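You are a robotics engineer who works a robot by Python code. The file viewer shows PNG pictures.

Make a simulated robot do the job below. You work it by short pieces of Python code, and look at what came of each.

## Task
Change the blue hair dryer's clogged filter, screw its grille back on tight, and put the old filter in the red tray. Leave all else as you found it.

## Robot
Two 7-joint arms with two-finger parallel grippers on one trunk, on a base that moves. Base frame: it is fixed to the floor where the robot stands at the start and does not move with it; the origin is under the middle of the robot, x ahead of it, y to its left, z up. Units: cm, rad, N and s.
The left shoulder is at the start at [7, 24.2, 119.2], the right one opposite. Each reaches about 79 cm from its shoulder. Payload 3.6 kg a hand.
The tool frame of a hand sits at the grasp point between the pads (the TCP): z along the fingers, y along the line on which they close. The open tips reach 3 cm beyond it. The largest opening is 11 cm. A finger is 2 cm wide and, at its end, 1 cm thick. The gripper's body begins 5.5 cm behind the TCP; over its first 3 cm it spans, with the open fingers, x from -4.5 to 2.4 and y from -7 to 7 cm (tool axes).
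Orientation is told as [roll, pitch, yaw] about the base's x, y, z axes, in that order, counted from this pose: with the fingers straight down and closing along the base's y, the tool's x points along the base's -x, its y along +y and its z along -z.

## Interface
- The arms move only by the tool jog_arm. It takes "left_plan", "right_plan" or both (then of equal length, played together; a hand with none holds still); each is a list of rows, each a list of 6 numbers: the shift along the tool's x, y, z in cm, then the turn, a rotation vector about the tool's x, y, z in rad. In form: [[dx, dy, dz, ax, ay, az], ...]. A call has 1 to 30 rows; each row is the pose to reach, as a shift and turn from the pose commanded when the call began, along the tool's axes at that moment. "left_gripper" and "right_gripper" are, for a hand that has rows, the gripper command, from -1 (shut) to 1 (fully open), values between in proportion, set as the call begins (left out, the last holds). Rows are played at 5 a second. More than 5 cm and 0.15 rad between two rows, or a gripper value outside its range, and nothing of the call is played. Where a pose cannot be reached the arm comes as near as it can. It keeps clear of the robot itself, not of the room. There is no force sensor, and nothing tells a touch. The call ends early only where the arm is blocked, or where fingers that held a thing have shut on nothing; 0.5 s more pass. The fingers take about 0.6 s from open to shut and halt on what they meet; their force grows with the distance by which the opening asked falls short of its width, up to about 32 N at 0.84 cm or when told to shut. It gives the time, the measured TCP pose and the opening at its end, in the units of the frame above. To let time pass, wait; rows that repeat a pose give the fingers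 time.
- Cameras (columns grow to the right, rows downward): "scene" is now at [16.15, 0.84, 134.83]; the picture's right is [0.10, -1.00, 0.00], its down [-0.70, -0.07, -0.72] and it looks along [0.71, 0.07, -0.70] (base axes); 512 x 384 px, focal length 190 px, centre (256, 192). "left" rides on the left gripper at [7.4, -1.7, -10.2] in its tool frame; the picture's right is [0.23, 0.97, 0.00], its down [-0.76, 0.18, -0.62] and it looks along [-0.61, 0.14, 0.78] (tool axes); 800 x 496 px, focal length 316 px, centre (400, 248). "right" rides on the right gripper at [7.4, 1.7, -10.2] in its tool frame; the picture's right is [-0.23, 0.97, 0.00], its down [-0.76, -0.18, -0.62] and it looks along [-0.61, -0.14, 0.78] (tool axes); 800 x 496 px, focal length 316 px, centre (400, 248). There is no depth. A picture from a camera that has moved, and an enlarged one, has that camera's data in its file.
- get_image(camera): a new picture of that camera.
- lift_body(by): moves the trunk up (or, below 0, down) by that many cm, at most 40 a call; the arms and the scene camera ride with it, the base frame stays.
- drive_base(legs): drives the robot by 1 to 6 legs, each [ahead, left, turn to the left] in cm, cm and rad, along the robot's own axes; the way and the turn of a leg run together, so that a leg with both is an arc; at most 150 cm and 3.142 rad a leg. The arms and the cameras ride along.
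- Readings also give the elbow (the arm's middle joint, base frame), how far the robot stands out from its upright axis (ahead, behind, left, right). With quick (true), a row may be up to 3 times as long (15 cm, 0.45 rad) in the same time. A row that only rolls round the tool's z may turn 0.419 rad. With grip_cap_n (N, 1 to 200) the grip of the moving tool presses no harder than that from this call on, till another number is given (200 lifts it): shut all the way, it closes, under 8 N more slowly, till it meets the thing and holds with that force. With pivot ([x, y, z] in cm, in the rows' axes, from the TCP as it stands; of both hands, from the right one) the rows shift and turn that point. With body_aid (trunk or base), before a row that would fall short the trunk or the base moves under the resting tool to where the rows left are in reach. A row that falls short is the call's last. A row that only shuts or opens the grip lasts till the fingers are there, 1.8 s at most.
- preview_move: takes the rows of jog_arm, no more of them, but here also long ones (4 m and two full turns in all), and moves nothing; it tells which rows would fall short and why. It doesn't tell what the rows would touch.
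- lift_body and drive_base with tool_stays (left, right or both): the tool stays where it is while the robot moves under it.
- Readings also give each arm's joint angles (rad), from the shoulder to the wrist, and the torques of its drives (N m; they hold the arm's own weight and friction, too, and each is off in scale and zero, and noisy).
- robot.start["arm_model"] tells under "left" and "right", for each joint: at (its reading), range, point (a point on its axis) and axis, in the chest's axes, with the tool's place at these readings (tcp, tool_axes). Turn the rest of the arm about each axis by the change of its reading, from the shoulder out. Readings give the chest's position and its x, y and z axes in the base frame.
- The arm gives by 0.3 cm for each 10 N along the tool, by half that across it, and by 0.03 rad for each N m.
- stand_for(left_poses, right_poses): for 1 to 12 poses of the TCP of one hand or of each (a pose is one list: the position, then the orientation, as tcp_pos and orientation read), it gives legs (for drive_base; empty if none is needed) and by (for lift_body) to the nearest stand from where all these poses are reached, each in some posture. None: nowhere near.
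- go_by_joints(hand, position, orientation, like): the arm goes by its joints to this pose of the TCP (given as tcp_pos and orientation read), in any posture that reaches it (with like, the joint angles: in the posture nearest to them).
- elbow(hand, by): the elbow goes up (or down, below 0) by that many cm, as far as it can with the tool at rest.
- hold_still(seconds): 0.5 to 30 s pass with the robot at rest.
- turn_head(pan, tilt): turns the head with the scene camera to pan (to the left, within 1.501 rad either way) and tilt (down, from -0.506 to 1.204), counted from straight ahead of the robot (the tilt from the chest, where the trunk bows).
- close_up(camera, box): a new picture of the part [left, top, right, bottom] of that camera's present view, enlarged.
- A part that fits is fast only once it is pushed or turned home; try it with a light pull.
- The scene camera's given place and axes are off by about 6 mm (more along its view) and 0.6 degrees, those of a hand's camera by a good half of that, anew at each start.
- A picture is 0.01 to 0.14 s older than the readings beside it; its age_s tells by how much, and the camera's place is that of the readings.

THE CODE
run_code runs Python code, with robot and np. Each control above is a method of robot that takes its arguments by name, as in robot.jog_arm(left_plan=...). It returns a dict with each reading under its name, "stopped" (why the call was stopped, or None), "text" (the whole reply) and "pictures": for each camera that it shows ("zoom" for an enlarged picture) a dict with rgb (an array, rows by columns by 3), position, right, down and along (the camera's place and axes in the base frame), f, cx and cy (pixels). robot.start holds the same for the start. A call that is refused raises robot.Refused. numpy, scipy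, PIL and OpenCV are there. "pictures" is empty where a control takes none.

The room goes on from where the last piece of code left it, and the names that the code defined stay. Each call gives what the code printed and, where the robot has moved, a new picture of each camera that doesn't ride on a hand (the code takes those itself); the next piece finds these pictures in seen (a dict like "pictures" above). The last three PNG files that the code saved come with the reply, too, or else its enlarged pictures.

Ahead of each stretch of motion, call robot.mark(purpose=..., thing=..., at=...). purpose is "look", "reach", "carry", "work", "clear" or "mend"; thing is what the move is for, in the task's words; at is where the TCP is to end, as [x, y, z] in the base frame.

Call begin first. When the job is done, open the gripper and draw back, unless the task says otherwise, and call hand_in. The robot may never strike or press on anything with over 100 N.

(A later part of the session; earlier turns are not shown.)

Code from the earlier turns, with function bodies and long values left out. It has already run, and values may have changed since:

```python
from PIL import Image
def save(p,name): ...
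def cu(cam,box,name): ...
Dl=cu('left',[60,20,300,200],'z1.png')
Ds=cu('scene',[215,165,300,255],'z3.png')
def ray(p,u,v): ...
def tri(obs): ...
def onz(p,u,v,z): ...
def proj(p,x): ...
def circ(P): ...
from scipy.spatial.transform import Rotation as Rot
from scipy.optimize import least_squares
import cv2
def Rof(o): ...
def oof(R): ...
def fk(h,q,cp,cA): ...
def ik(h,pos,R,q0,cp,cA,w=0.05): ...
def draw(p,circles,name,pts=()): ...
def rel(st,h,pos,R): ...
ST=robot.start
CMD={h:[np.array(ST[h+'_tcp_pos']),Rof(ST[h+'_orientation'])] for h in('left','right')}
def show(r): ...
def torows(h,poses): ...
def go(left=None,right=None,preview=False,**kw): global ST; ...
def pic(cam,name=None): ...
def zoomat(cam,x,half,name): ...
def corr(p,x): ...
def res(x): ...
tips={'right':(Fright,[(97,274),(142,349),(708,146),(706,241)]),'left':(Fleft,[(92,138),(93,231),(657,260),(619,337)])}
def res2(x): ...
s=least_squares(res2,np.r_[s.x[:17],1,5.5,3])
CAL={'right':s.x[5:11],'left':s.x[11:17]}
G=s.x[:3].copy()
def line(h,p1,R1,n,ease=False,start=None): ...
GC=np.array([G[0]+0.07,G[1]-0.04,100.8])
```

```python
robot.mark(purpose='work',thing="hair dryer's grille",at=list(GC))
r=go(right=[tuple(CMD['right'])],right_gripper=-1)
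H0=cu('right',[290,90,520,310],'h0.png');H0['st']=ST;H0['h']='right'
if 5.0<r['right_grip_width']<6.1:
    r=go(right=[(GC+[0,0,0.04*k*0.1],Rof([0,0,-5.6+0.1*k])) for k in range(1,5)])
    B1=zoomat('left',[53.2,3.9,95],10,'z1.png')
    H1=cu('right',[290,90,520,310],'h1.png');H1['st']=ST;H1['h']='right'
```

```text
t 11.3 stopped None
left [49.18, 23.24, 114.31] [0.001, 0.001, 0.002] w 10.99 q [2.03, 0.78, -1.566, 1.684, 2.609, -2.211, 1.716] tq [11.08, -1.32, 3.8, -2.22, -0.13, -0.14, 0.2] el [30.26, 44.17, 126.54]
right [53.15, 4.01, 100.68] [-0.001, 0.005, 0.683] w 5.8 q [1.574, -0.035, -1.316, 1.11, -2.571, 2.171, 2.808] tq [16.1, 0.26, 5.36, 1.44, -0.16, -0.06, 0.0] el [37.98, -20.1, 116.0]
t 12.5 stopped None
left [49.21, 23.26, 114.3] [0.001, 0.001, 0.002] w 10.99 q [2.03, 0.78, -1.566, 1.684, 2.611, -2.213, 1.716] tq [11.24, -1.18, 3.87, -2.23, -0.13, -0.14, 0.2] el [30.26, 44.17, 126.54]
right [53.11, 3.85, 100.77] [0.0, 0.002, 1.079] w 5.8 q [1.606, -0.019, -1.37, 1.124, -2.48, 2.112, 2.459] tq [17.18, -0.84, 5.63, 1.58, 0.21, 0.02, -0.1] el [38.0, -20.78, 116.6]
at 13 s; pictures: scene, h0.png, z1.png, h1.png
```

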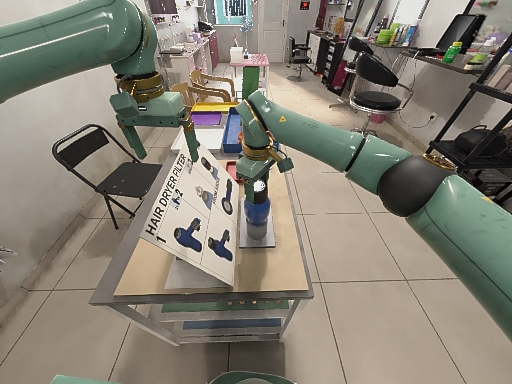

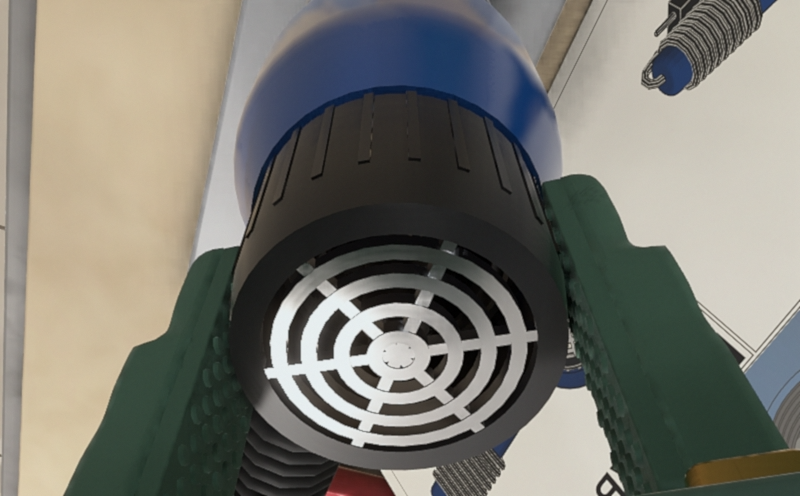

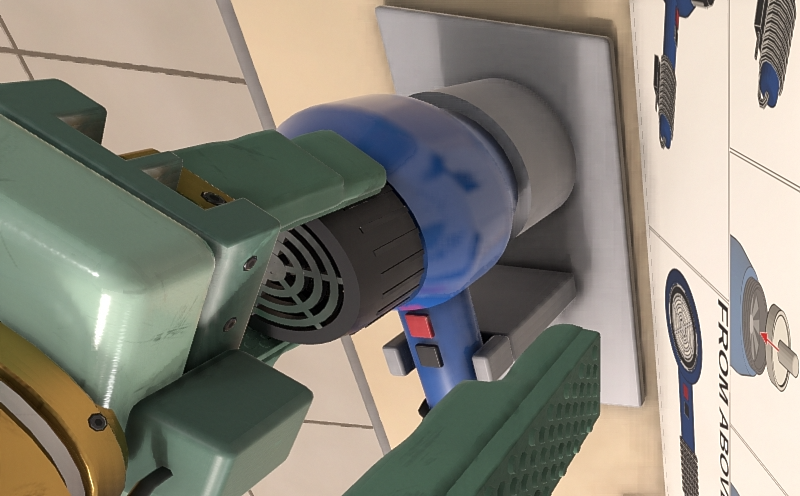

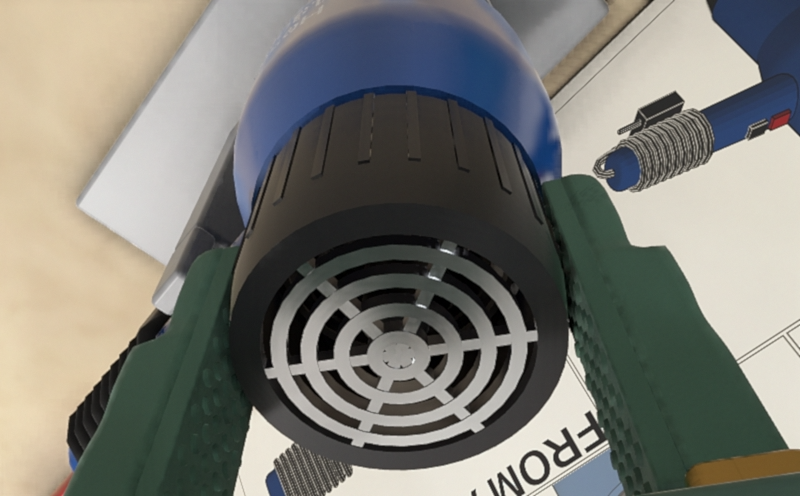

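```python
def hpic(name):
    z=cu('right',[290,90,520,310],name);z['st']=ST;z['h']='right';return z
def scr(y,pitch=0.055): return (GC+[0,0,pitch*(y+5.6)],Rof([0,0,y]))
r=go(right=[scr(y) for y in np.linspace(-5.2,-2.0,23)[1:]])
B2=zoomat('left',[53.2,3.9,95],10,'z1.png')
H2=hpic('h1.png')
S2=cu('scene',[215,165,300,255],'z3.png')
```

```text
t 17.3 stopped None
left [49.19, 23.25, 114.31] [0.001, 0.001, 0.002] w 10.99 q [2.028, 0.78, -1.566, 1.684, 2.609, -2.211, 1.716] tq [11.05, -1.3, 3.87, -2.29, -0.13, -0.18, 0.2] el [30.26, 44.17, 126.54]
right [53.18, 3.8, 101.02] [-0.004, -0.005, -1.994] w 5.77 q [1.817, -0.017, -1.719, 1.119, -1.965, 1.792, -0.585] tq [17.47, 1.08, 6.31, -1.17, -0.38, -0.48, -0.03] el [37.79, -20.68, 122.34]
at 17 s; pictures: scene, z1.png, h1.png, z3.png
```

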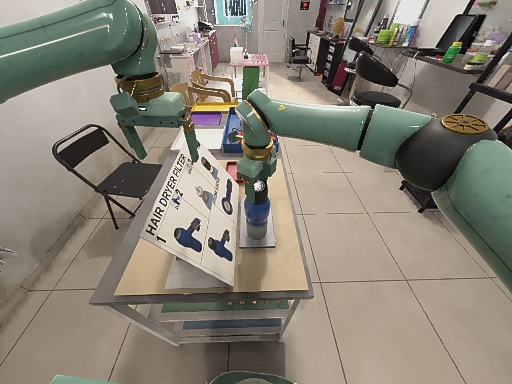

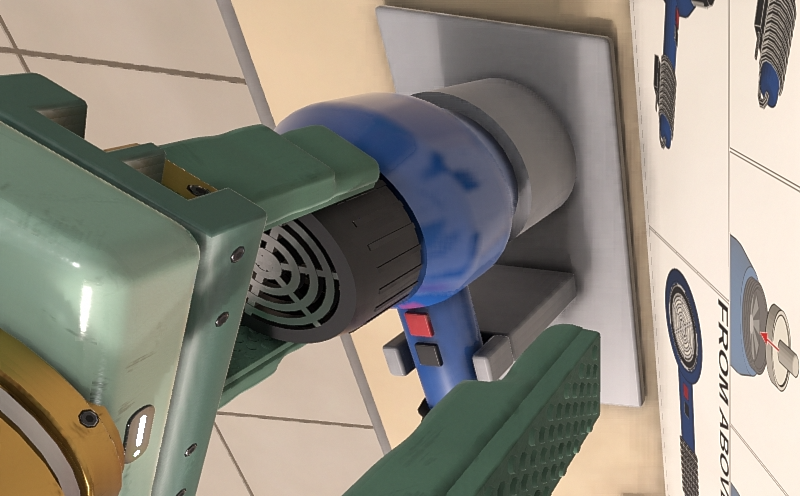

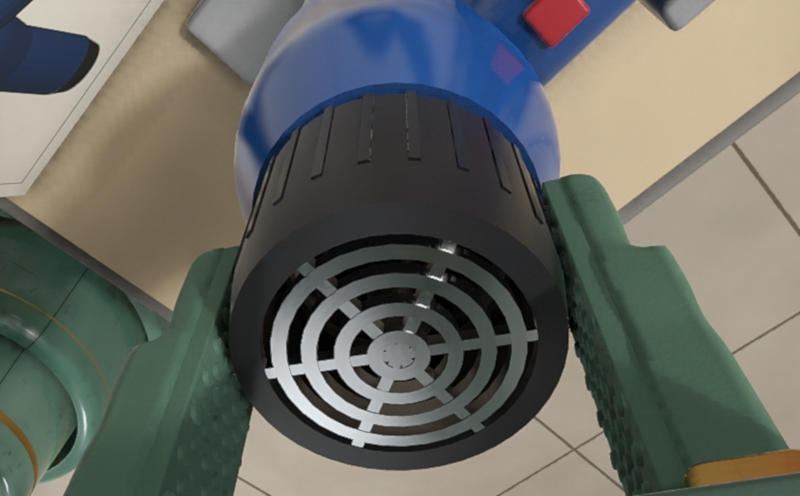

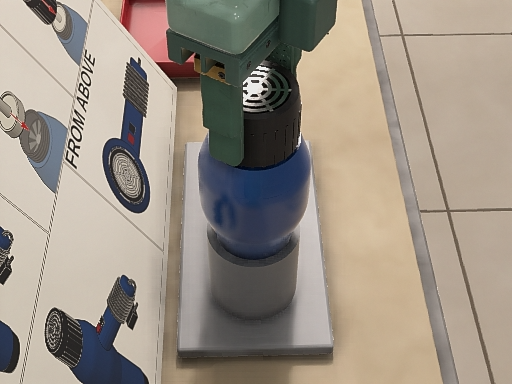

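```python
P=[(GC+[0,0,0.055*3.6+0.09*(y+2.0)],Rof([0,0,y])) for y in np.linspace(-2.0,0.35,17)[1:]]
go(right=P,preview=True)
r=go(right=P)
B3=zoomat('left',[53.2,3.9,95],10,'z1.png')
H3=hpic('h1.png')
S3=cu('scene',[215,165,300,255],'z3.png')
```

```text
every row is in reach
t 20.9 stopped None
left [49.07, 23.24, 114.16] [0.001, 0.001, 0.002] w 10.99 q [2.033, 0.78, -1.567, 1.684, 2.613, -2.215, 1.717] tq [11.12, -1.34, 3.92, -2.25, -0.14, -0.15, 0.19] el [29.97, 44.04, 126.9]
right [53.13, 3.93, 101.19] [-0.005, 0.006, 0.354] w 5.77 q [1.904, -0.038, -1.855, 1.117, -1.778, 1.684, -2.902] tq [18.2, 1.59, 7.0, -2.36, 0.17, 0.08, 0.02] el [37.69, -20.03, 124.19]
at 21 s; pictures: scene, z1.png, h1.png, z3.png
```

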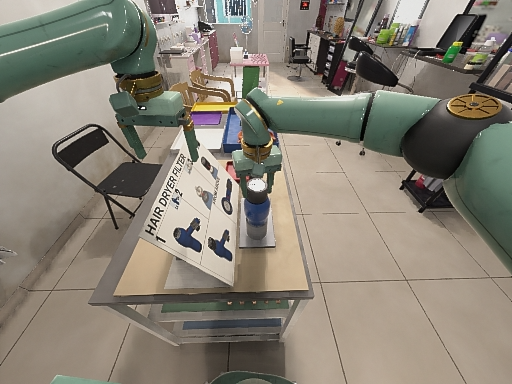

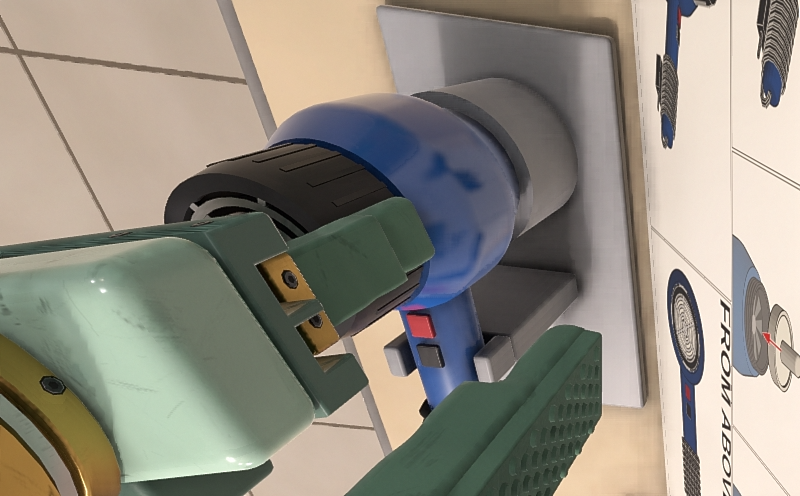

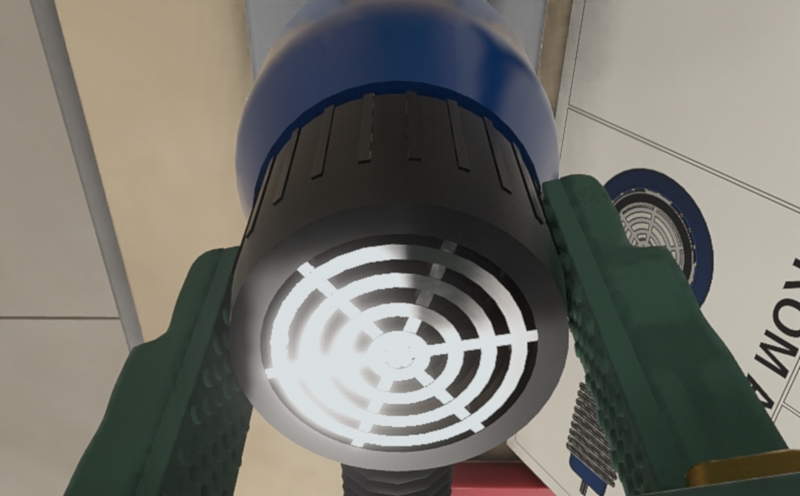

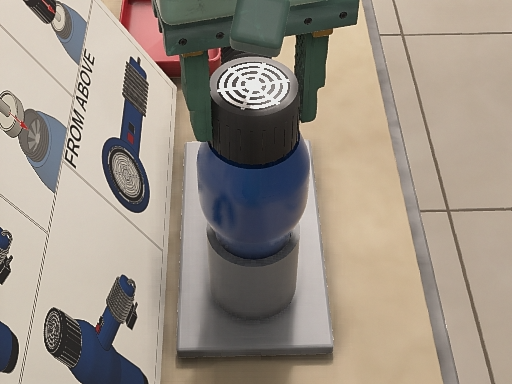

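```python
pf,Rf=CMD['right'][0].copy(),CMD['right'][1].copy()
robot.mark(purpose='work',thing="hair dryer's grille",at=list(pf+[0,0,0.6]))
r=go(right=line('right',pf+[0,0,0.6],Rf,2))
B4=zoomat('left',[53.2,3.9,95],10,'z1.png')
H4=hpic('h1.png')
S4=cu('scene',[215,165,300,255],'z3.png')
```

```text
t 21.7 stopped None
left [49.08, 23.24, 114.16] [0.001, 0.001, 0.002] w 10.99 q [2.033, 0.78, -1.567, 1.684, 2.613, -2.215, 1.717] tq [10.93, -1.21, 3.96, -2.2, -0.16, -0.14, 0.18] el [30.11, 43.84, 126.65]
right [53.14, 3.81, 101.68] [-0.001, 0.006, 0.35] w 5.77 q [1.913, -0.037, -1.854, 1.114, -1.772, 1.693, -2.913] tq [19.94, 2.79, 7.43, -2.3, -0.08, -0.06, 0.01] el [37.67, -20.22, 124.55]
at 22 s; pictures: scene, z1.png, h1.png, z3.png
```

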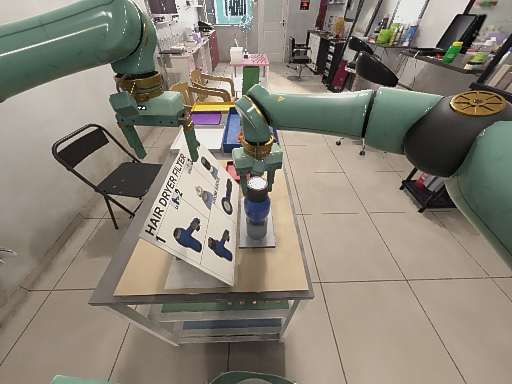

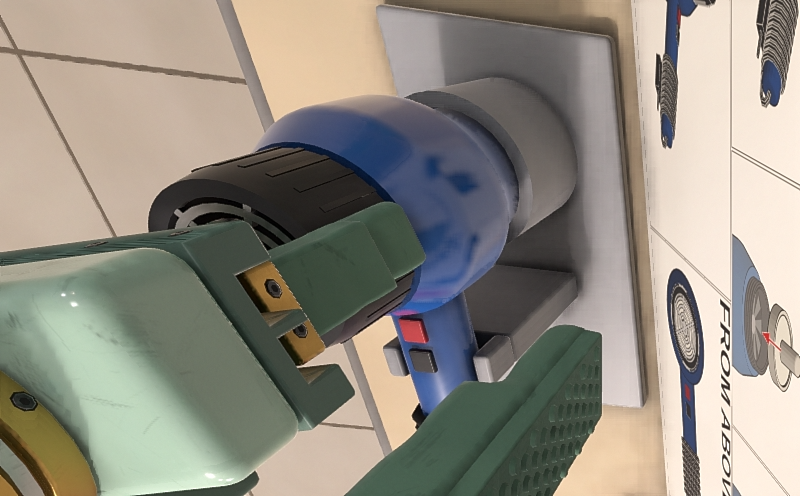

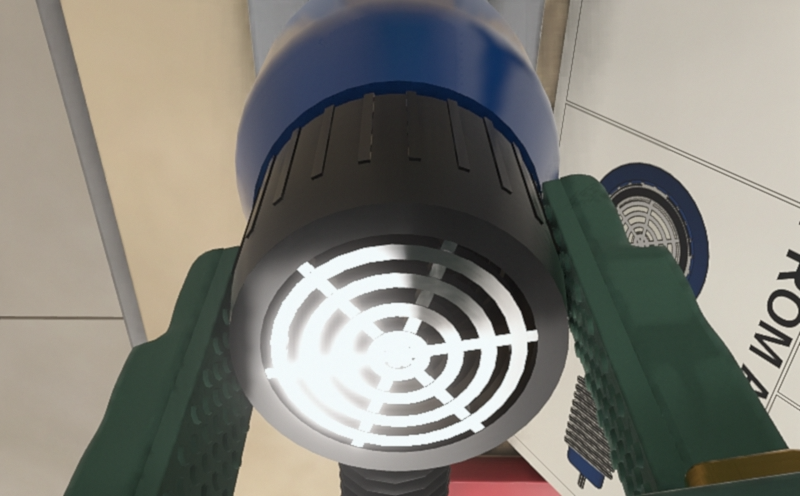

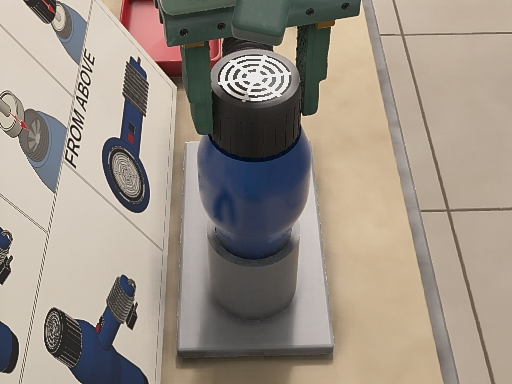

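```python
robot.mark(purpose='work',thing="hair dryer's grille",at=[53.2,3.9,101.1])
GC2=np.array([GC[0],GC[1],101.1])
r=go(right=line('right',GC2,Rf,2))
r=go(right=[tuple(CMD['right'])],right_gripper=0.4)
if r['right_grip_width']>7.2:
    r=go(right=[(GC2,Rof([0,0,y])) for y in np.linspace(0.35,-5.6,16)[1:]])
    B5=zoomat('left',[53.2,3.9,95],10,'z1.png')
    H5=hpic('h1.png')
    S5=cu('scene',[215,165,300,255],'z3.png')
```

```text
t 22.5 stopped None
left [49.08, 23.24, 114.16] [0.001, 0.001, 0.002] w 10.99 q [2.033, 0.78, -1.567, 1.684, 2.613, -2.215, 1.717] tq [11.1, -1.21, 3.83, -2.17, -0.15, -0.11, 0.18] el [30.11, 43.84, 126.65]
right [53.17, 3.89, 101.02] [0.0, 0.004, 0.351] w 5.77 q [1.902, -0.035, -1.855, 1.119, -1.775, 1.682, -2.902] tq [17.95, 3.46, 6.26, -2.8, -0.46, -0.13, -0.02] el [37.72, -20.39, 124.3]
t 23.4 stopped None
left [49.03, 23.23, 114.16] [0.001, 0.001, 0.002] w 10.99 q [2.033, 0.78, -1.567, 1.684, 2.613, -2.213, 1.717] tq [11.26, -1.23, 3.87, -2.27, -0.14, -0.17, 0.2] el [30.12, 43.98, 126.93]
right [53.17, 3.88, 101.02] [0.0, 0.0, 0.353] w 7.68 q [1.902, -0.033, -1.855, 1.122, -1.778, 1.676, -2.897] tq [16.09, 2.89, 6.05, -1.34, -0.12, -0.13, 0.05] el [37.53, -20.43, 124.43]
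t 26.8 stopped None
left [49.04, 23.24, 114.18] [0.001, 0.001, 0.002] w 10.99 q [2.03, 0.78, -1.566, 1.684, 2.609, -2.211, 1.716] tq [10.88, -1.12, 3.79, -2.19, -0.17, -0.12, 0.19] el [30.01, 43.98, 126.97]
right [53.13, 3.93, 101.19] [0.0, -0.002, 0.68] w 7.68 q [1.58, -0.026, -1.319, 1.126, -2.557, 2.161, 2.824] tq [17.19, -0.58, 5.55, 1.21, -0.04, -0.06, 0.02] el [38.41, -20.54, 115.74]
at 27 s; pictures: scene, z1.png, h1.png, z3.png
```

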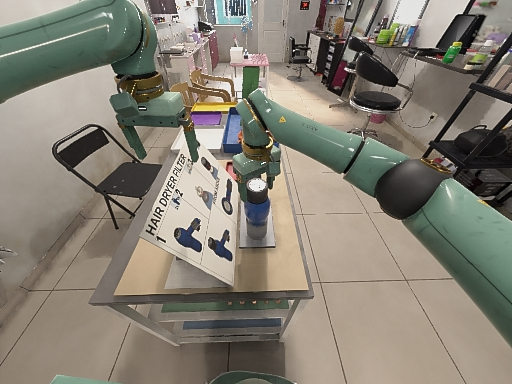

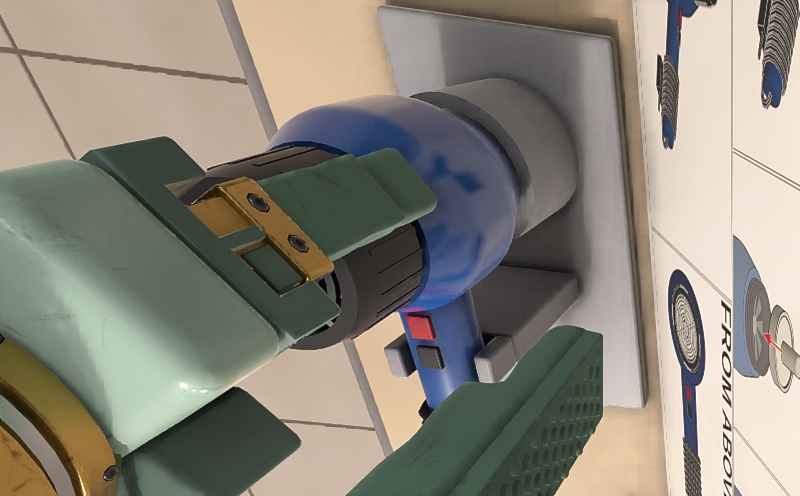

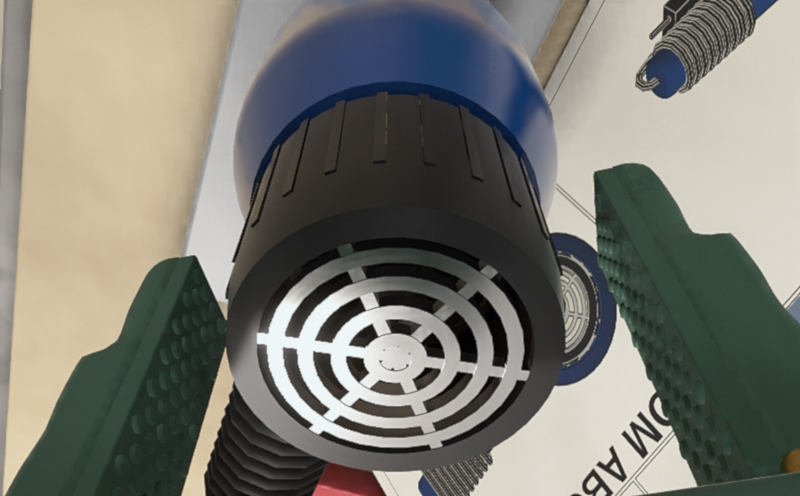

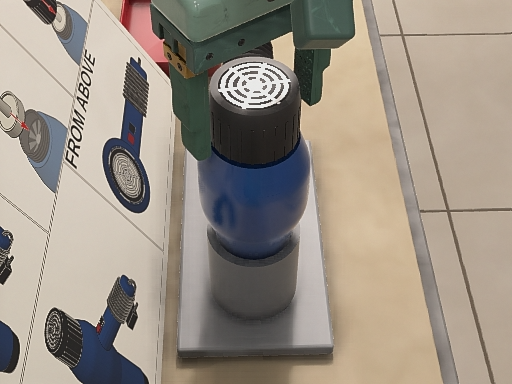

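```python
robot.mark(purpose='work',thing="hair dryer's grille",at=[53.2,3.9,101.6])
r=go(right=[tuple(CMD['right'])],right_gripper=-1)
H6=hpic('h0.png')
f=lambda y:(GC2+[0,0,0.08*(y+5.6)],Rof([0,0,y]))
try:
    r=go(right=[f(y) for y in np.linspace(-5.6,0.3,23)[1:]])
except robot.Refused as e:
    print(e)
    ys=np.linspace(-5.6,0.3,41)[1:]
    r=go(right=[f(y) for y in ys[:20]])
    if not r['stopped']: r=go(right=[f(y) for y in ys[20:]])
B6=zoomat('left',[53.2,3.9,95],10,'z1.png')
H7=hpic('h1.png')
S6=cu('scene',[215,165,300,255],'z3.png')
```

```text
t 27.8 stopped None
left [49.03, 23.23, 114.18] [0.001, 0.001, 0.002] w 10.99 q [2.03, 0.78, -1.566, 1.684, 2.609, -2.211, 1.716] tq [11.01, -1.24, 3.92, -2.28, -0.14, -0.14, 0.19] el [30.01, 43.98, 126.97]
right [53.13, 3.95, 101.21] [0.002, -0.002, 0.683] w 5.83 q [1.581, -0.028, -1.319, 1.122, -2.553, 2.161, 2.82] tq [16.01, -0.73, 5.69, 1.69, -0.01, 0.03, 0.07] el [38.12, -20.54, 116.16]
t 32.6 stopped None
left [49.09, 23.24, 114.16] [0.001, 0.001, 0.002] w 10.99 q [2.028, 0.78, -1.566, 1.684, 2.608, -2.211, 1.716] tq [11.24, -1.23, 3.86, -2.21, -0.15, -0.14, 0.2] el [30.01, 43.98, 126.97]
right [53.13, 3.83, 101.47] [0.0, 0.003, 0.301] w 5.83 q [1.901, -0.033, -1.848, 1.119, -1.784, 1.688, -2.854] tq [19.39, 2.56, 7.61, -2.65, -0.13, -0.09, -0.05] el [37.44, -20.08, 124.21]
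at 33 s; pictures: scene, z1.png, h1.png, z3.png
```

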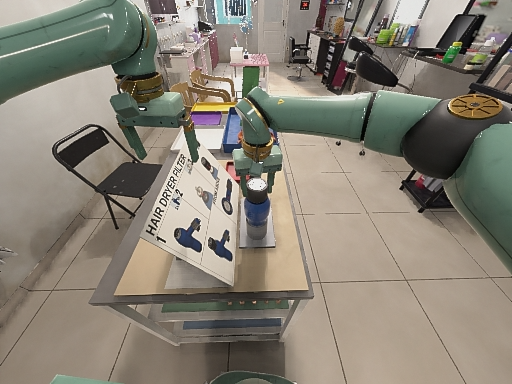

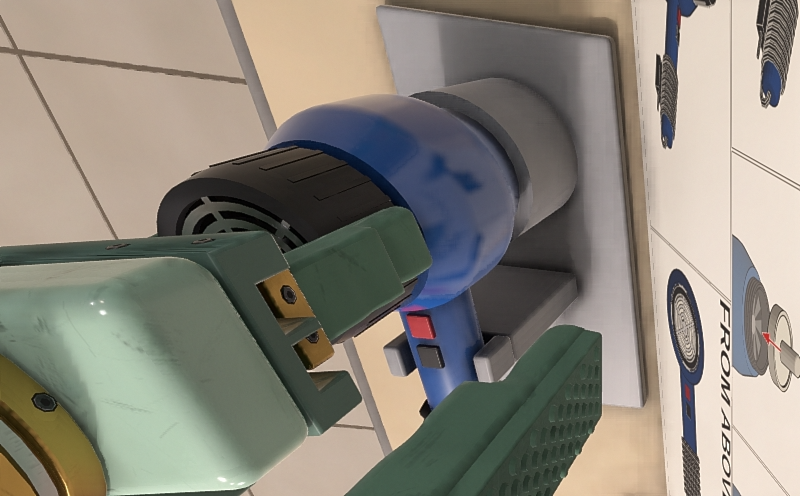

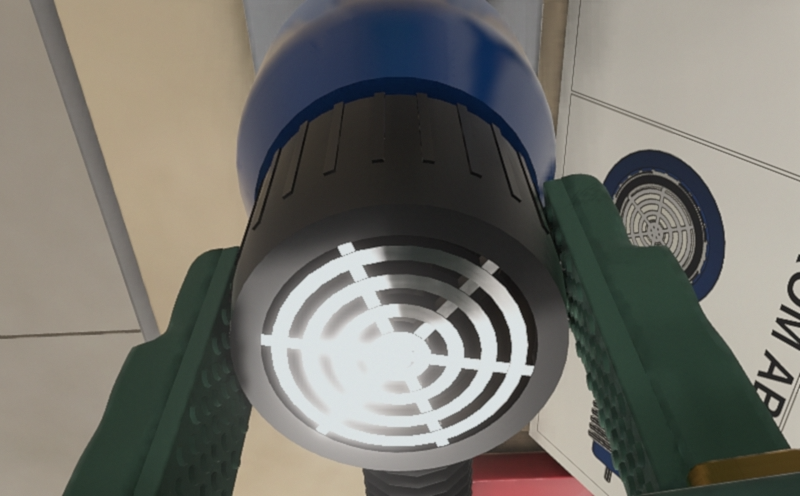

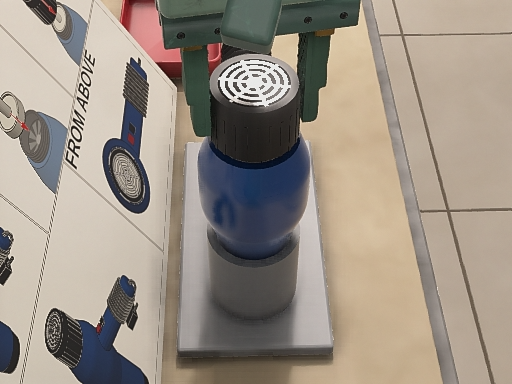

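```python
pf,Rf=CMD['right'][0].copy(),CMD['right'][1].copy()
FREE=np.array(ST['right_tcp_pos'])
robot.mark(purpose='work',thing="hair dryer's grille",at=list(pf+[0,0,6]))
r=go(right=line('right',pf+[0,0,0.6],Rf,2))
B7=zoomat('left',[53.2,3.9,95],10,'z1.png')
H8=hpic('h1.png')
S7=cu('scene',[215,165,300,255],'z3.png')
```

```text
t 33.4 stopped None
left [49.07, 23.24, 114.17] [0.001, 0.001, 0.002] w 10.99 q [2.028, 0.78, -1.566, 1.684, 2.608, -2.211, 1.716] tq [10.8, -1.34, 3.86, -2.19, -0.16, -0.13, 0.2] el [30.01, 43.98, 126.97]
right [53.21, 3.95, 102.05] [-0.001, 0.005, 0.297] w 5.83 q [1.911, -0.033, -1.845, 1.115, -1.778, 1.698, -2.859] tq [18.86, 2.0, 7.36, -2.8, -0.35, -0.22, 0.09] el [37.75, -20.48, 125.06]
at 33 s; pictures: scene, z1.png, h1.png, z3.png
```

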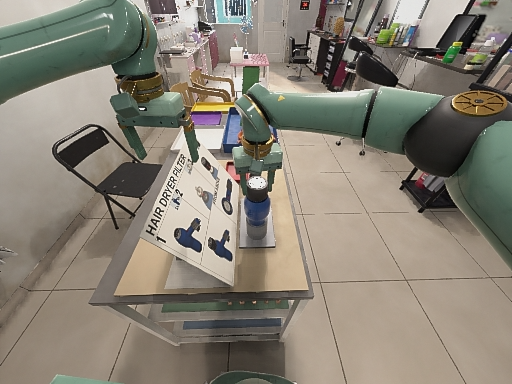

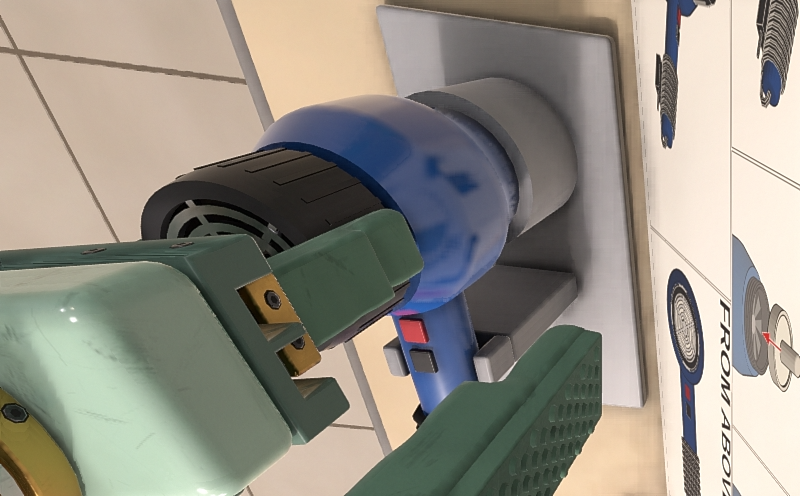

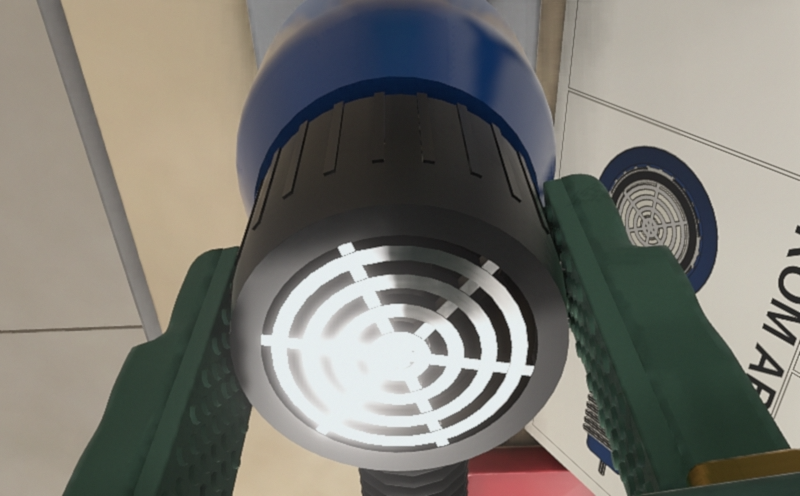

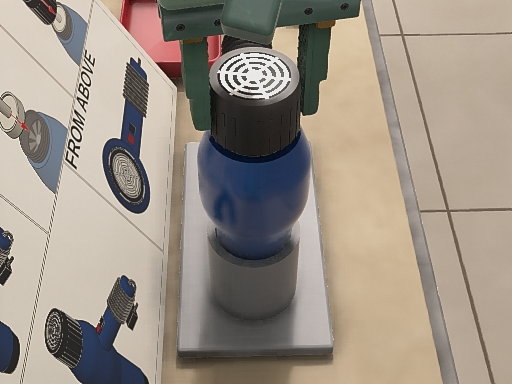

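```python
ims=[cv2.resize(h['rgb'][60:120,340:460],None,fx=3,fy=5,interpolation=cv2.INTER_CUBIC) for h in(H0,H2,H3,H6,H7,H8)]
im=np.vstack([np.hstack(ims[:3]),np.hstack(ims[3:])]).astype(float)
Image.fromarray(np.clip(im*2.2,0,255).astype('uint8')).save('cmp.png')
ims=[cv2.resize(h['rgb'][40:190,200:310],None,fx=3,fy=3,interpolation=cv2.INTER_CUBIC) for h in(Ds,S3,S5,S6)]
Image.fromarray(np.hstack(ims)).save('cmp2.png')
```

```text
at 33 s; pictures: cmp.png, cmp2.png
```

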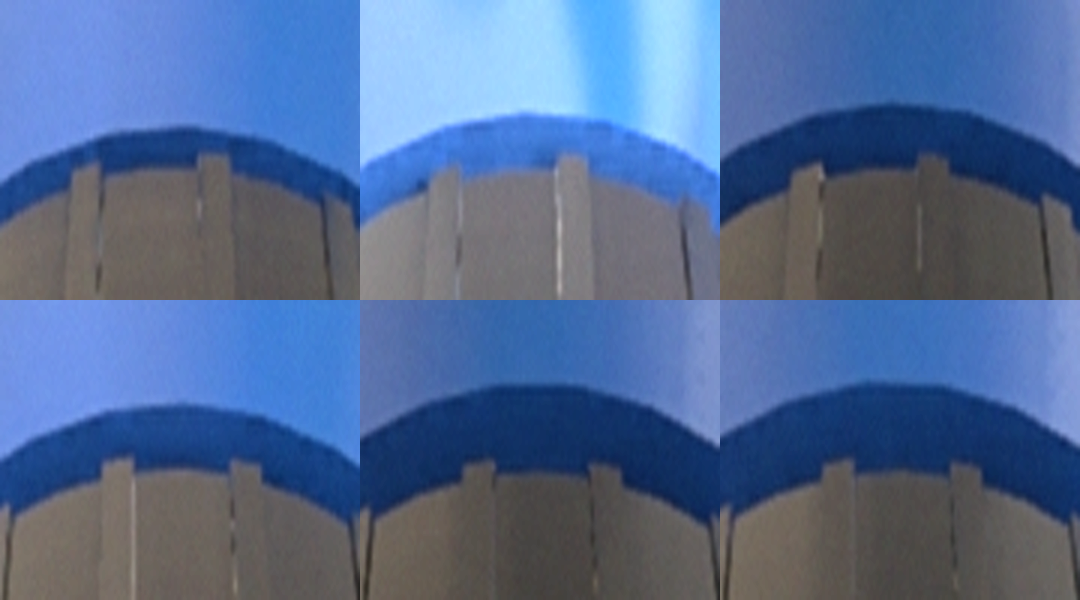

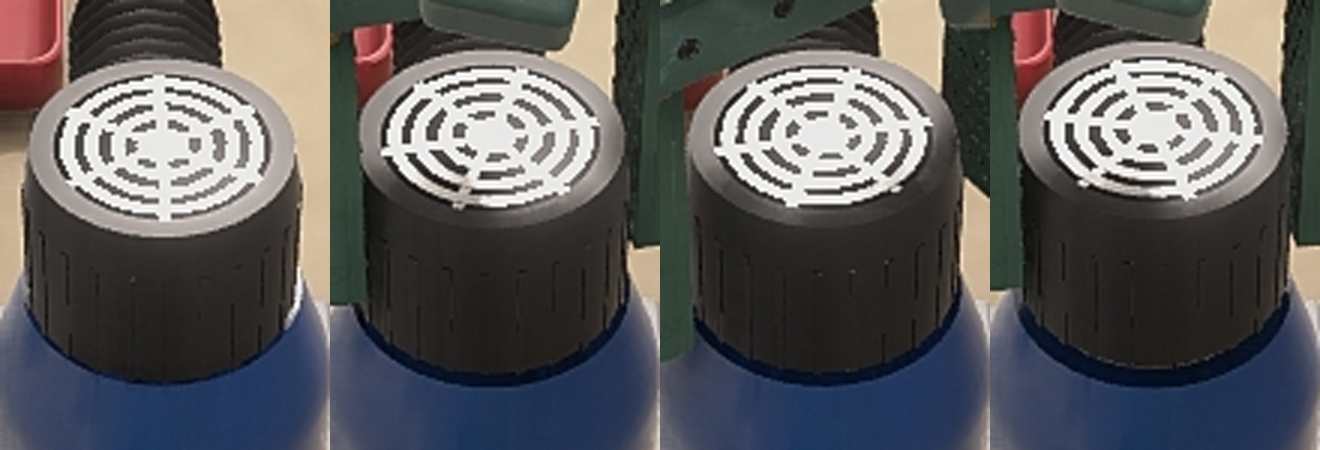

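```python
robot.mark(purpose='work',thing="hair dryer's grille",at=[53.2,3.9,101.9])
GC3=np.array([GC[0],GC[1],101.42])
r=go(right=line('right',GC3,Rf,2))
r=go(right=[tuple(CMD['right'])],right_gripper=0.35)
assert r['right_grip_width']>7.0
r=go(right=[(GC3,Rof([0,0,y])) for y in np.linspace(0.3,-5.6,16)[1:]])
assert not r['stopped']
r=go(right=[tuple(CMD['right'])],right_gripper=-1)
H9=hpic('h0.png')
f=lambda y:(GC3+[0,0,0.08*(y+5.6)],Rof([0,0,y]))
r=go(right=[f(y) for y in np.linspace(-5.6,0.2,20)[1:]])
B8=zoomat('left',[53.2,3.9,95],10,'z1.png')
H10=hpic('h1.png')
S8=cu('scene',[215,165,300,255],'z3.png')
```

```text
t 33.9 stopped None
left [49.08, 23.24, 114.16] [0.001, 0.001, 0.002] w 10.99 q [2.026, 0.78, -1.566, 1.684, 2.608, -2.211, 1.716] tq [11.01, -1.09, 3.87, -2.23, -0.16, -0.1, 0.18] el [30.01, 43.98, 126.97]
right [53.25, 3.86, 101.46] [-0.001, 0.003, 0.297] w 5.83 q [1.899, -0.033, -1.847, 1.121, -1.784, 1.686, -2.848] tq [17.61, 1.78, 5.88, -1.65, -0.36, -0.17, 0.04] el [37.73, -20.34, 124.41]
t 34.5 stopped None
left [49.03, 23.24, 114.17] [0.001, 0.001, 0.002] w 10.99 q [2.026, 0.78, -1.566, 1.684, 2.608, -2.21, 1.714] tq [11.03, -1.13, 3.77, -2.19, -0.14, -0.14, 0.21] el [30.01, 43.98, 126.97]
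right [53.17, 3.97, 101.42] [-0.001, 0.003, 0.297] w 7.46 q [1.901, -0.033, -1.847, 1.121, -1.784, 1.686, -2.848] tq [17.31, 2.46, 5.8, -1.91, -0.1, -0.07, 0.04] el [37.73, -20.34, 124.41]
t 37.9 stopped None
left [49.04, 23.23, 114.17] [0.001, 0.001, 0.002] w 10.99 q [2.028, 0.78, -1.566, 1.684, 2.609, -2.211, 1.716] tq [11.07, -1.32, 3.83, -2.22, -0.13, -0.16, 0.21] el [30.01, 43.98, 126.97]
right [53.2, 3.93, 101.39] [0.0, -0.001, 0.68] w 7.46 q [1.593, -0.026, -1.33, 1.124, -2.538, 2.157, 2.827] tq [16.46, 0.79, 6.33, 1.6, 0.0, 0.1, 0.02] el [37.9, -20.55, 116.24]
t 38.9 stopped None
left [49.05, 23.24, 114.17] [0.001, 0.001, 0.002] w 10.99 q [2.028, 0.78, -1.566, 1.684, 2.609, -2.211, 1.716] tq [11.06, -1.21, 3.86, -2.25, -0.14, -0.15, 0.18] el [30.01, 43.98, 126.97]
right [53.19, 3.94, 101.41] [0.0, 0.0, 0.68] w 5.84 q [1.595, -0.026, -1.33, 1.124, -2.536, 2.157, 2.827] tq [16.46, -0.07, 6.2, 1.57, 0.11, 0.2, -0.05] el [37.9, -20.72, 116.51]
t 43.2 stopped None
left [49.07, 23.25, 114.16] [0.001, 0.001, 0.002] w 10.99 q [2.028, 0.78, -1.566, 1.684, 2.609, -2.211, 1.716] tq [11.04, -1.24, 3.87, -2.2, -0.15, -0.14, 0.2] el [30.01, 43.98, 126.97]
right [53.06, 3.93, 101.88] [-0.003, 0.006, 0.198] w 5.84 q [1.904, -0.037, -1.841, 1.11, -1.789, 1.705, -2.761] tq [18.25, 1.9, 6.5, -1.96, -0.1, -0.2, 0.01] el [37.56, -20.0, 124.37]
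at 43 s; pictures: scene, z1.png, h1.png, z3.png
```

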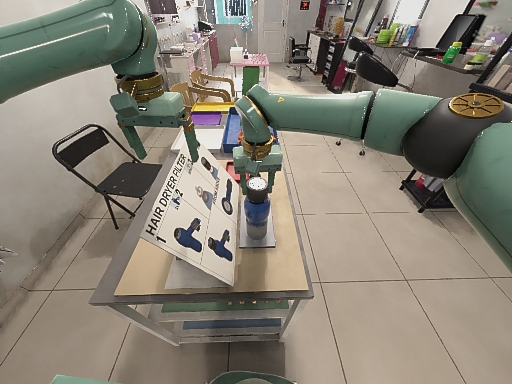

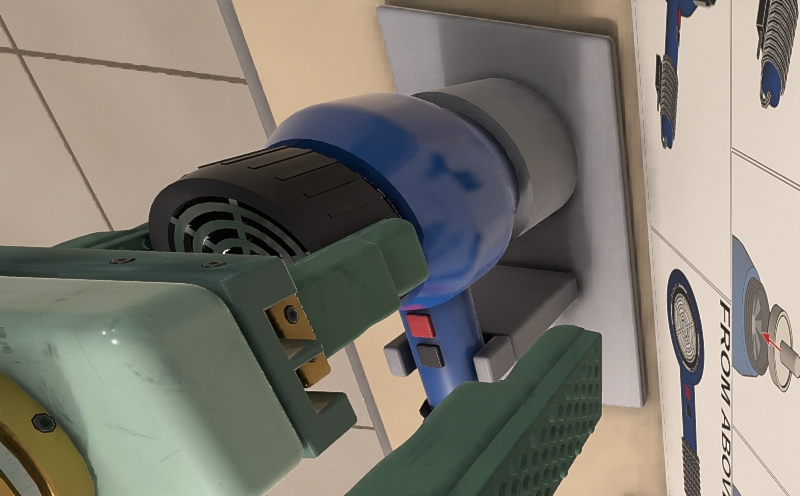

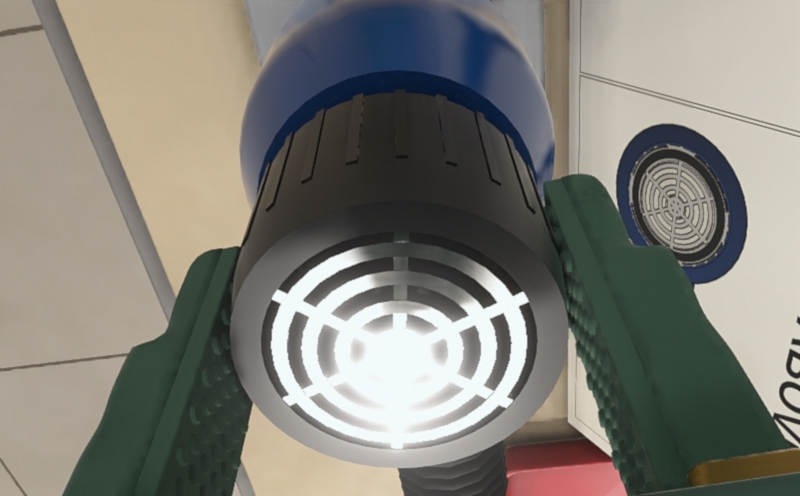

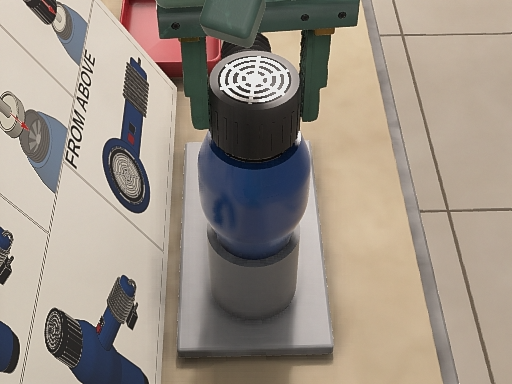

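```python
def redc(p):
    im=p['rgb'][290:360,380:450].astype(int);m=(im[...,0]>170)&(im[...,1]<110)&(im[...,2]<130)
    v,u=np.nonzero(m);return np.array([u.mean(),v.mean()])
print([redc(b_) for b_ in(B3,B4,B6,B7,B8)])
pf,Rf=CMD['right'][0].copy(),CMD['right'][1].copy()
FREE=np.array(ST['right_tcp_pos'])
robot.mark(purpose='work',thing="hair dryer's grille",at=list(pf+[0,0,5]))
r=go(right=line('right',pf+[0,0,0.6],Rf,2))
B9=zoomat('left',[53.2,3.9,95],10,'z1.png')
d=redc(B9)-redc(B8);print(d)
if np.linalg.norm(d)<3:
    r=go(right=line('right',pf+[0,0,5.0],Rf,4))
    B10=zoomat('left',[53.2,3.9,97],6,'z1.png');B10['h']='left'
H11=hpic('h1.png')
S9=cu('scene',[235,180,280,220],'z3.png')
```

```text
[array([39.606, 36.625]), array([31.877, 41.429]), array([39.74, 37.49]), array([32.145, 41.618]), array([40.238, 38.401])]
t 44.2 stopped None
left [49.09, 23.24, 114.16] [0.001, 0.001, 0.002] w 10.99 q [2.028, 0.78, -1.566, 1.684, 2.609, -2.211, 1.716] tq [11.09, -1.26, 3.85, -2.2, -0.13, -0.14, 0.19] el [30.01, 43.98, 126.97]
right [53.3, 3.81, 102.63] [-0.003, 0.005, 0.204] w 5.84 q [1.918, -0.035, -1.838, 1.114, -1.782, 1.716, -2.775] tq [19.23, 2.33, 7.75, -2.25, -0.03, -0.04, -0.05] el [37.86, -20.31, 125.05]
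[-9.473  4.101]
at 44 s; pictures: scene, z1.png, h1.png, z3.png
```

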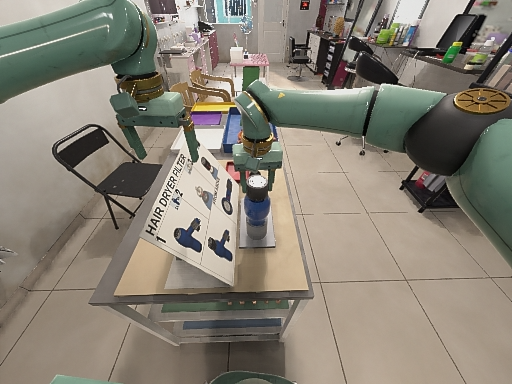

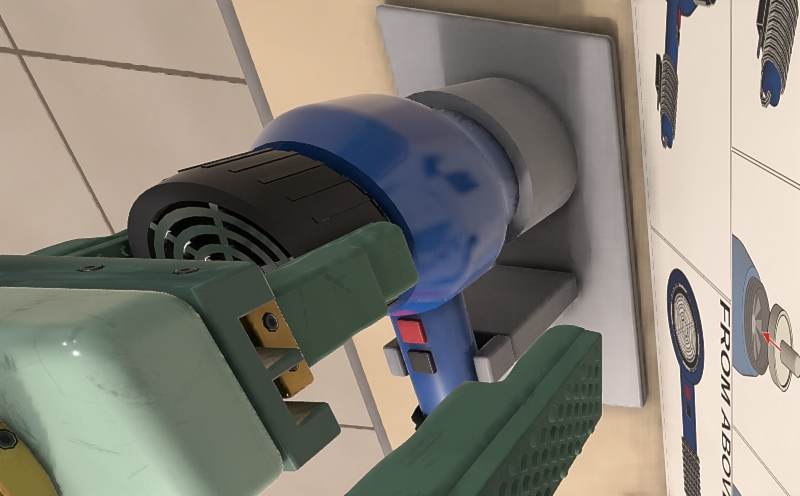

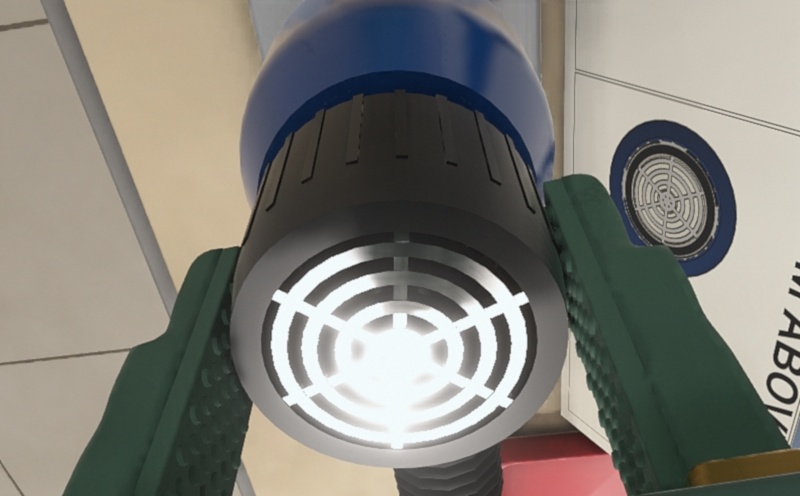

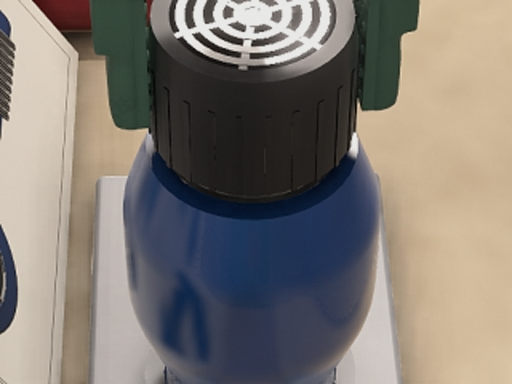

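```python
ims=[cv2.resize(h['rgb'][60:120,340:460],None,fx=3,fy=5,interpolation=cv2.INTER_CUBIC) for h in(H0,H3,H7,H9,H10,H11)]
im=np.vstack([np.hstack(ims[:3]),np.hstack(ims[3:])]).astype(float)
Image.fromarray(np.clip(im*2.2,0,255).astype('uint8')).save('cmp.png')
cu('left',[315,125,395,190],'z1.png');cu('scene',[165,218,205,252],'z2.png');
```

```text
at 44 s; pictures: cmp.png, z1.png, z2.png
```

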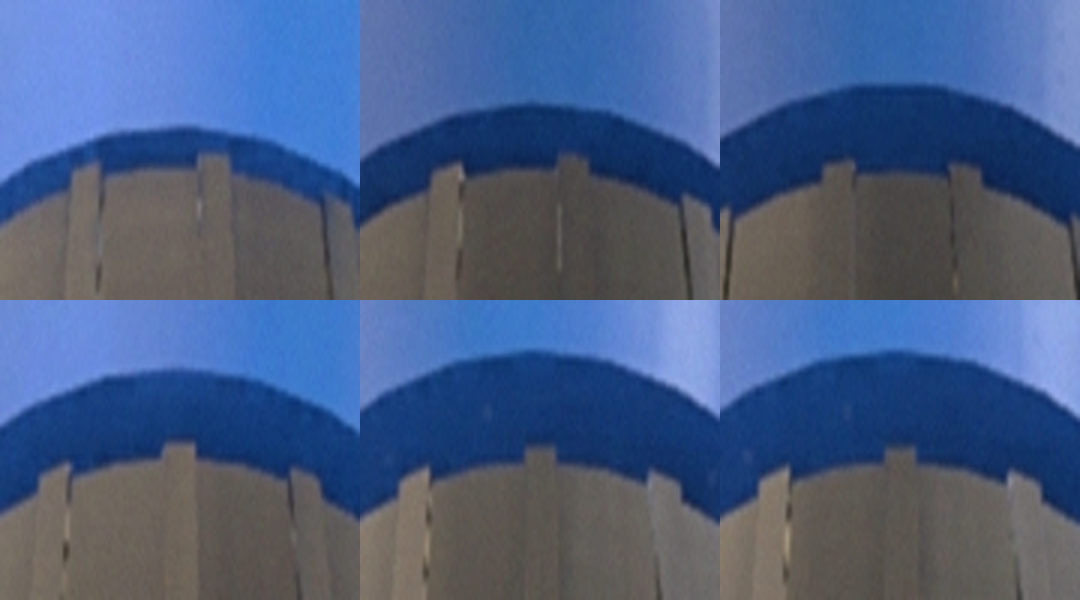

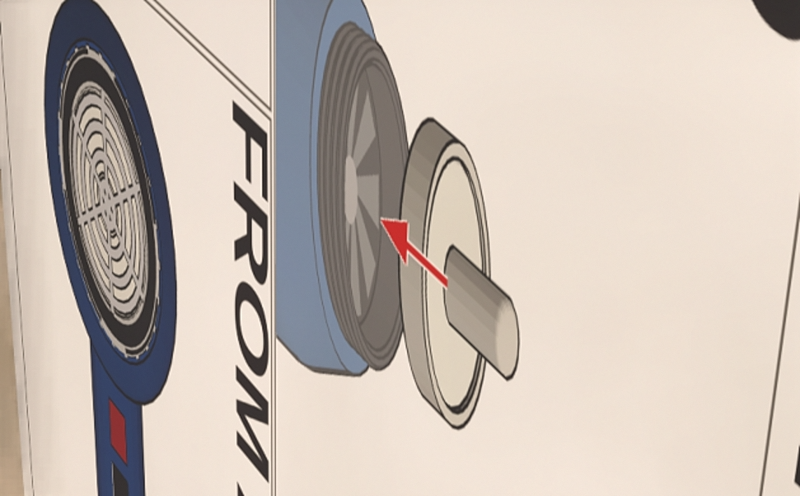

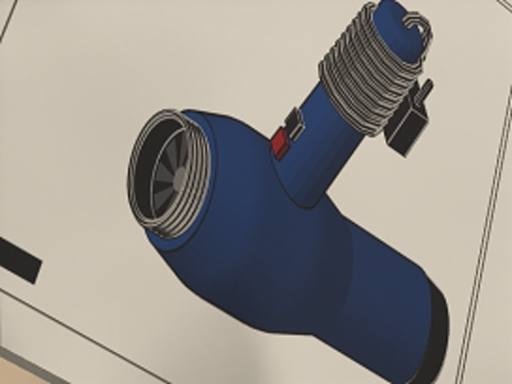

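```python
robot.mark(purpose='work',thing="hair dryer's grille",at=[53.2,3.9,102.2])
GC4=np.array([GC[0],GC[1],101.7])
r=go(right=line('right',GC4,Rf,2))
r=go(right=[tuple(CMD['right'])],right_gripper=0.35)
assert r['right_grip_width']>7.0
r=go(right=[(GC4,Rof([0,0,y])) for y in np.linspace(0.2,-5.6,16)[1:]])
assert not r['stopped']
r=go(right=[tuple(CMD['right'])],right_gripper=-1)
H12=hpic('h0.png')
f=lambda y:(GC4+[0,0,0.09*(y+5.6)],Rof([0,0,y]))
r=go(right=[f(y) for y in np.linspace(-5.6,0.2,20)[1:]])
B11=zoomat('left',[53.2,3.9,95],10,'z1.png');print(redc(B11))
H13=hpic('h1.png')
ims=[cv2.resize(h['rgb'][50:110,340:460],None,fx=3,fy=5,interpolation=cv2.INTER_CUBIC) for h in(H10,H12,H13)]
Image.fromarray(np.clip(np.hstack(ims)*2.2,0,255).astype('uint8')).save('cmp.png')
```

```text
t 44.9 stopped None
left [49.05, 23.23, 114.18] [0.001, 0.001, 0.002] w 10.99 q [2.028, 0.78, -1.566, 1.684, 2.609, -2.211, 1.716] tq [10.93, -1.24, 3.92, -2.18, -0.17, -0.11, 0.18] el [30.01, 43.98, 126.97]
right [53.22, 3.79, 101.84] [-0.003, 0.005, 0.204] w 5.86 q [1.904, -0.037, -1.841, 1.112, -1.787, 1.702, -2.766] tq [18.6, 2.71, 6.89, -2.16, -0.27, -0.26, 0.05] el [37.66, -20.38, 124.31]
t 45.5 stopped None
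left [49.04, 23.24, 114.16] [0.001, 0.001, 0.002] w 10.99 q [2.028, 0.78, -1.566, 1.684, 2.609, -2.211, 1.716] tq [10.98, -1.11, 3.8, -2.28, -0.12, -0.17, 0.21] el [30.01, 43.98, 126.97]
right [53.17, 3.81, 101.79] [-0.002, -0.003, 0.205] w 7.45 q [1.904, -0.031, -1.841, 1.124, -1.792, 1.693, -2.754] tq [16.53, 2.81, 5.55, -1.64, -0.1, -0.08, 0.06] el [37.72, -20.43, 124.28]
t 49.0 stopped None
left [49.04, 23.24, 114.17] [0.001, 0.001, 0.002] w 10.99 q [2.03, 0.78, -1.566, 1.684, 2.611, -2.213, 1.716] tq [11.05, -1.4, 3.9, -2.34, -0.14, -0.13, 0.19] el [30.44, 43.94, 126.8]
right [53.01, 4.04, 101.73] [0.0, 0.0, 0.681] w 7.45 q [1.616, -0.023, -1.356, 1.126, -2.491, 2.136, 2.847] tq [16.55, 0.7, 5.95, 1.18, -0.12, 0.04, 0.08] el [38.17, -20.62, 117.02]
t 49.9 stopped None
left [49.05, 23.23, 114.17] [0.001, 0.001, 0.002] w 10.99 q [2.032, 0.78, -1.566, 1.684, 2.611, -2.213, 1.716] tq [11.09, -1.26, 3.78, -2.27, -0.14, -0.15, 0.2] el [30.44, 43.94, 126.8]
right [53.04, 4.04, 101.69] [0.0, 0.001, 0.682] w 5.79 q [1.616, -0.023, -1.358, 1.126, -2.489, 2.135, 2.847] tq [16.67, 0.49, 6.17, 1.13, 0.06, 0.13, 0.01] el [38.17, -20.62, 117.02]
t 54.1 stopped None
left [49.04, 23.24, 114.17] [0.001, 0.001, 0.002] w 10.99 q [2.032, 0.78, -1.566, 1.684, 2.611, -2.213, 1.717] tq [11.04, -1.34, 3.81, -2.28, -0.15, -0.14, 0.2] el [30.44, 43.94, 126.8]
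right [53.08, 3.93, 102.27] [0.002, -0.002, 0.199] w 5.79 q [1.923, -0.031, -1.85, 1.126, -1.768, 1.691, -2.756] tq [16.85, 2.19, 5.58, -2.13, -0.11, 0.01, 0.01] el [37.8, -20.41, 124.91]
[39.354 37.319]
at 54 s; pictures: scene, z1.png, h1.png, cmp.png
```

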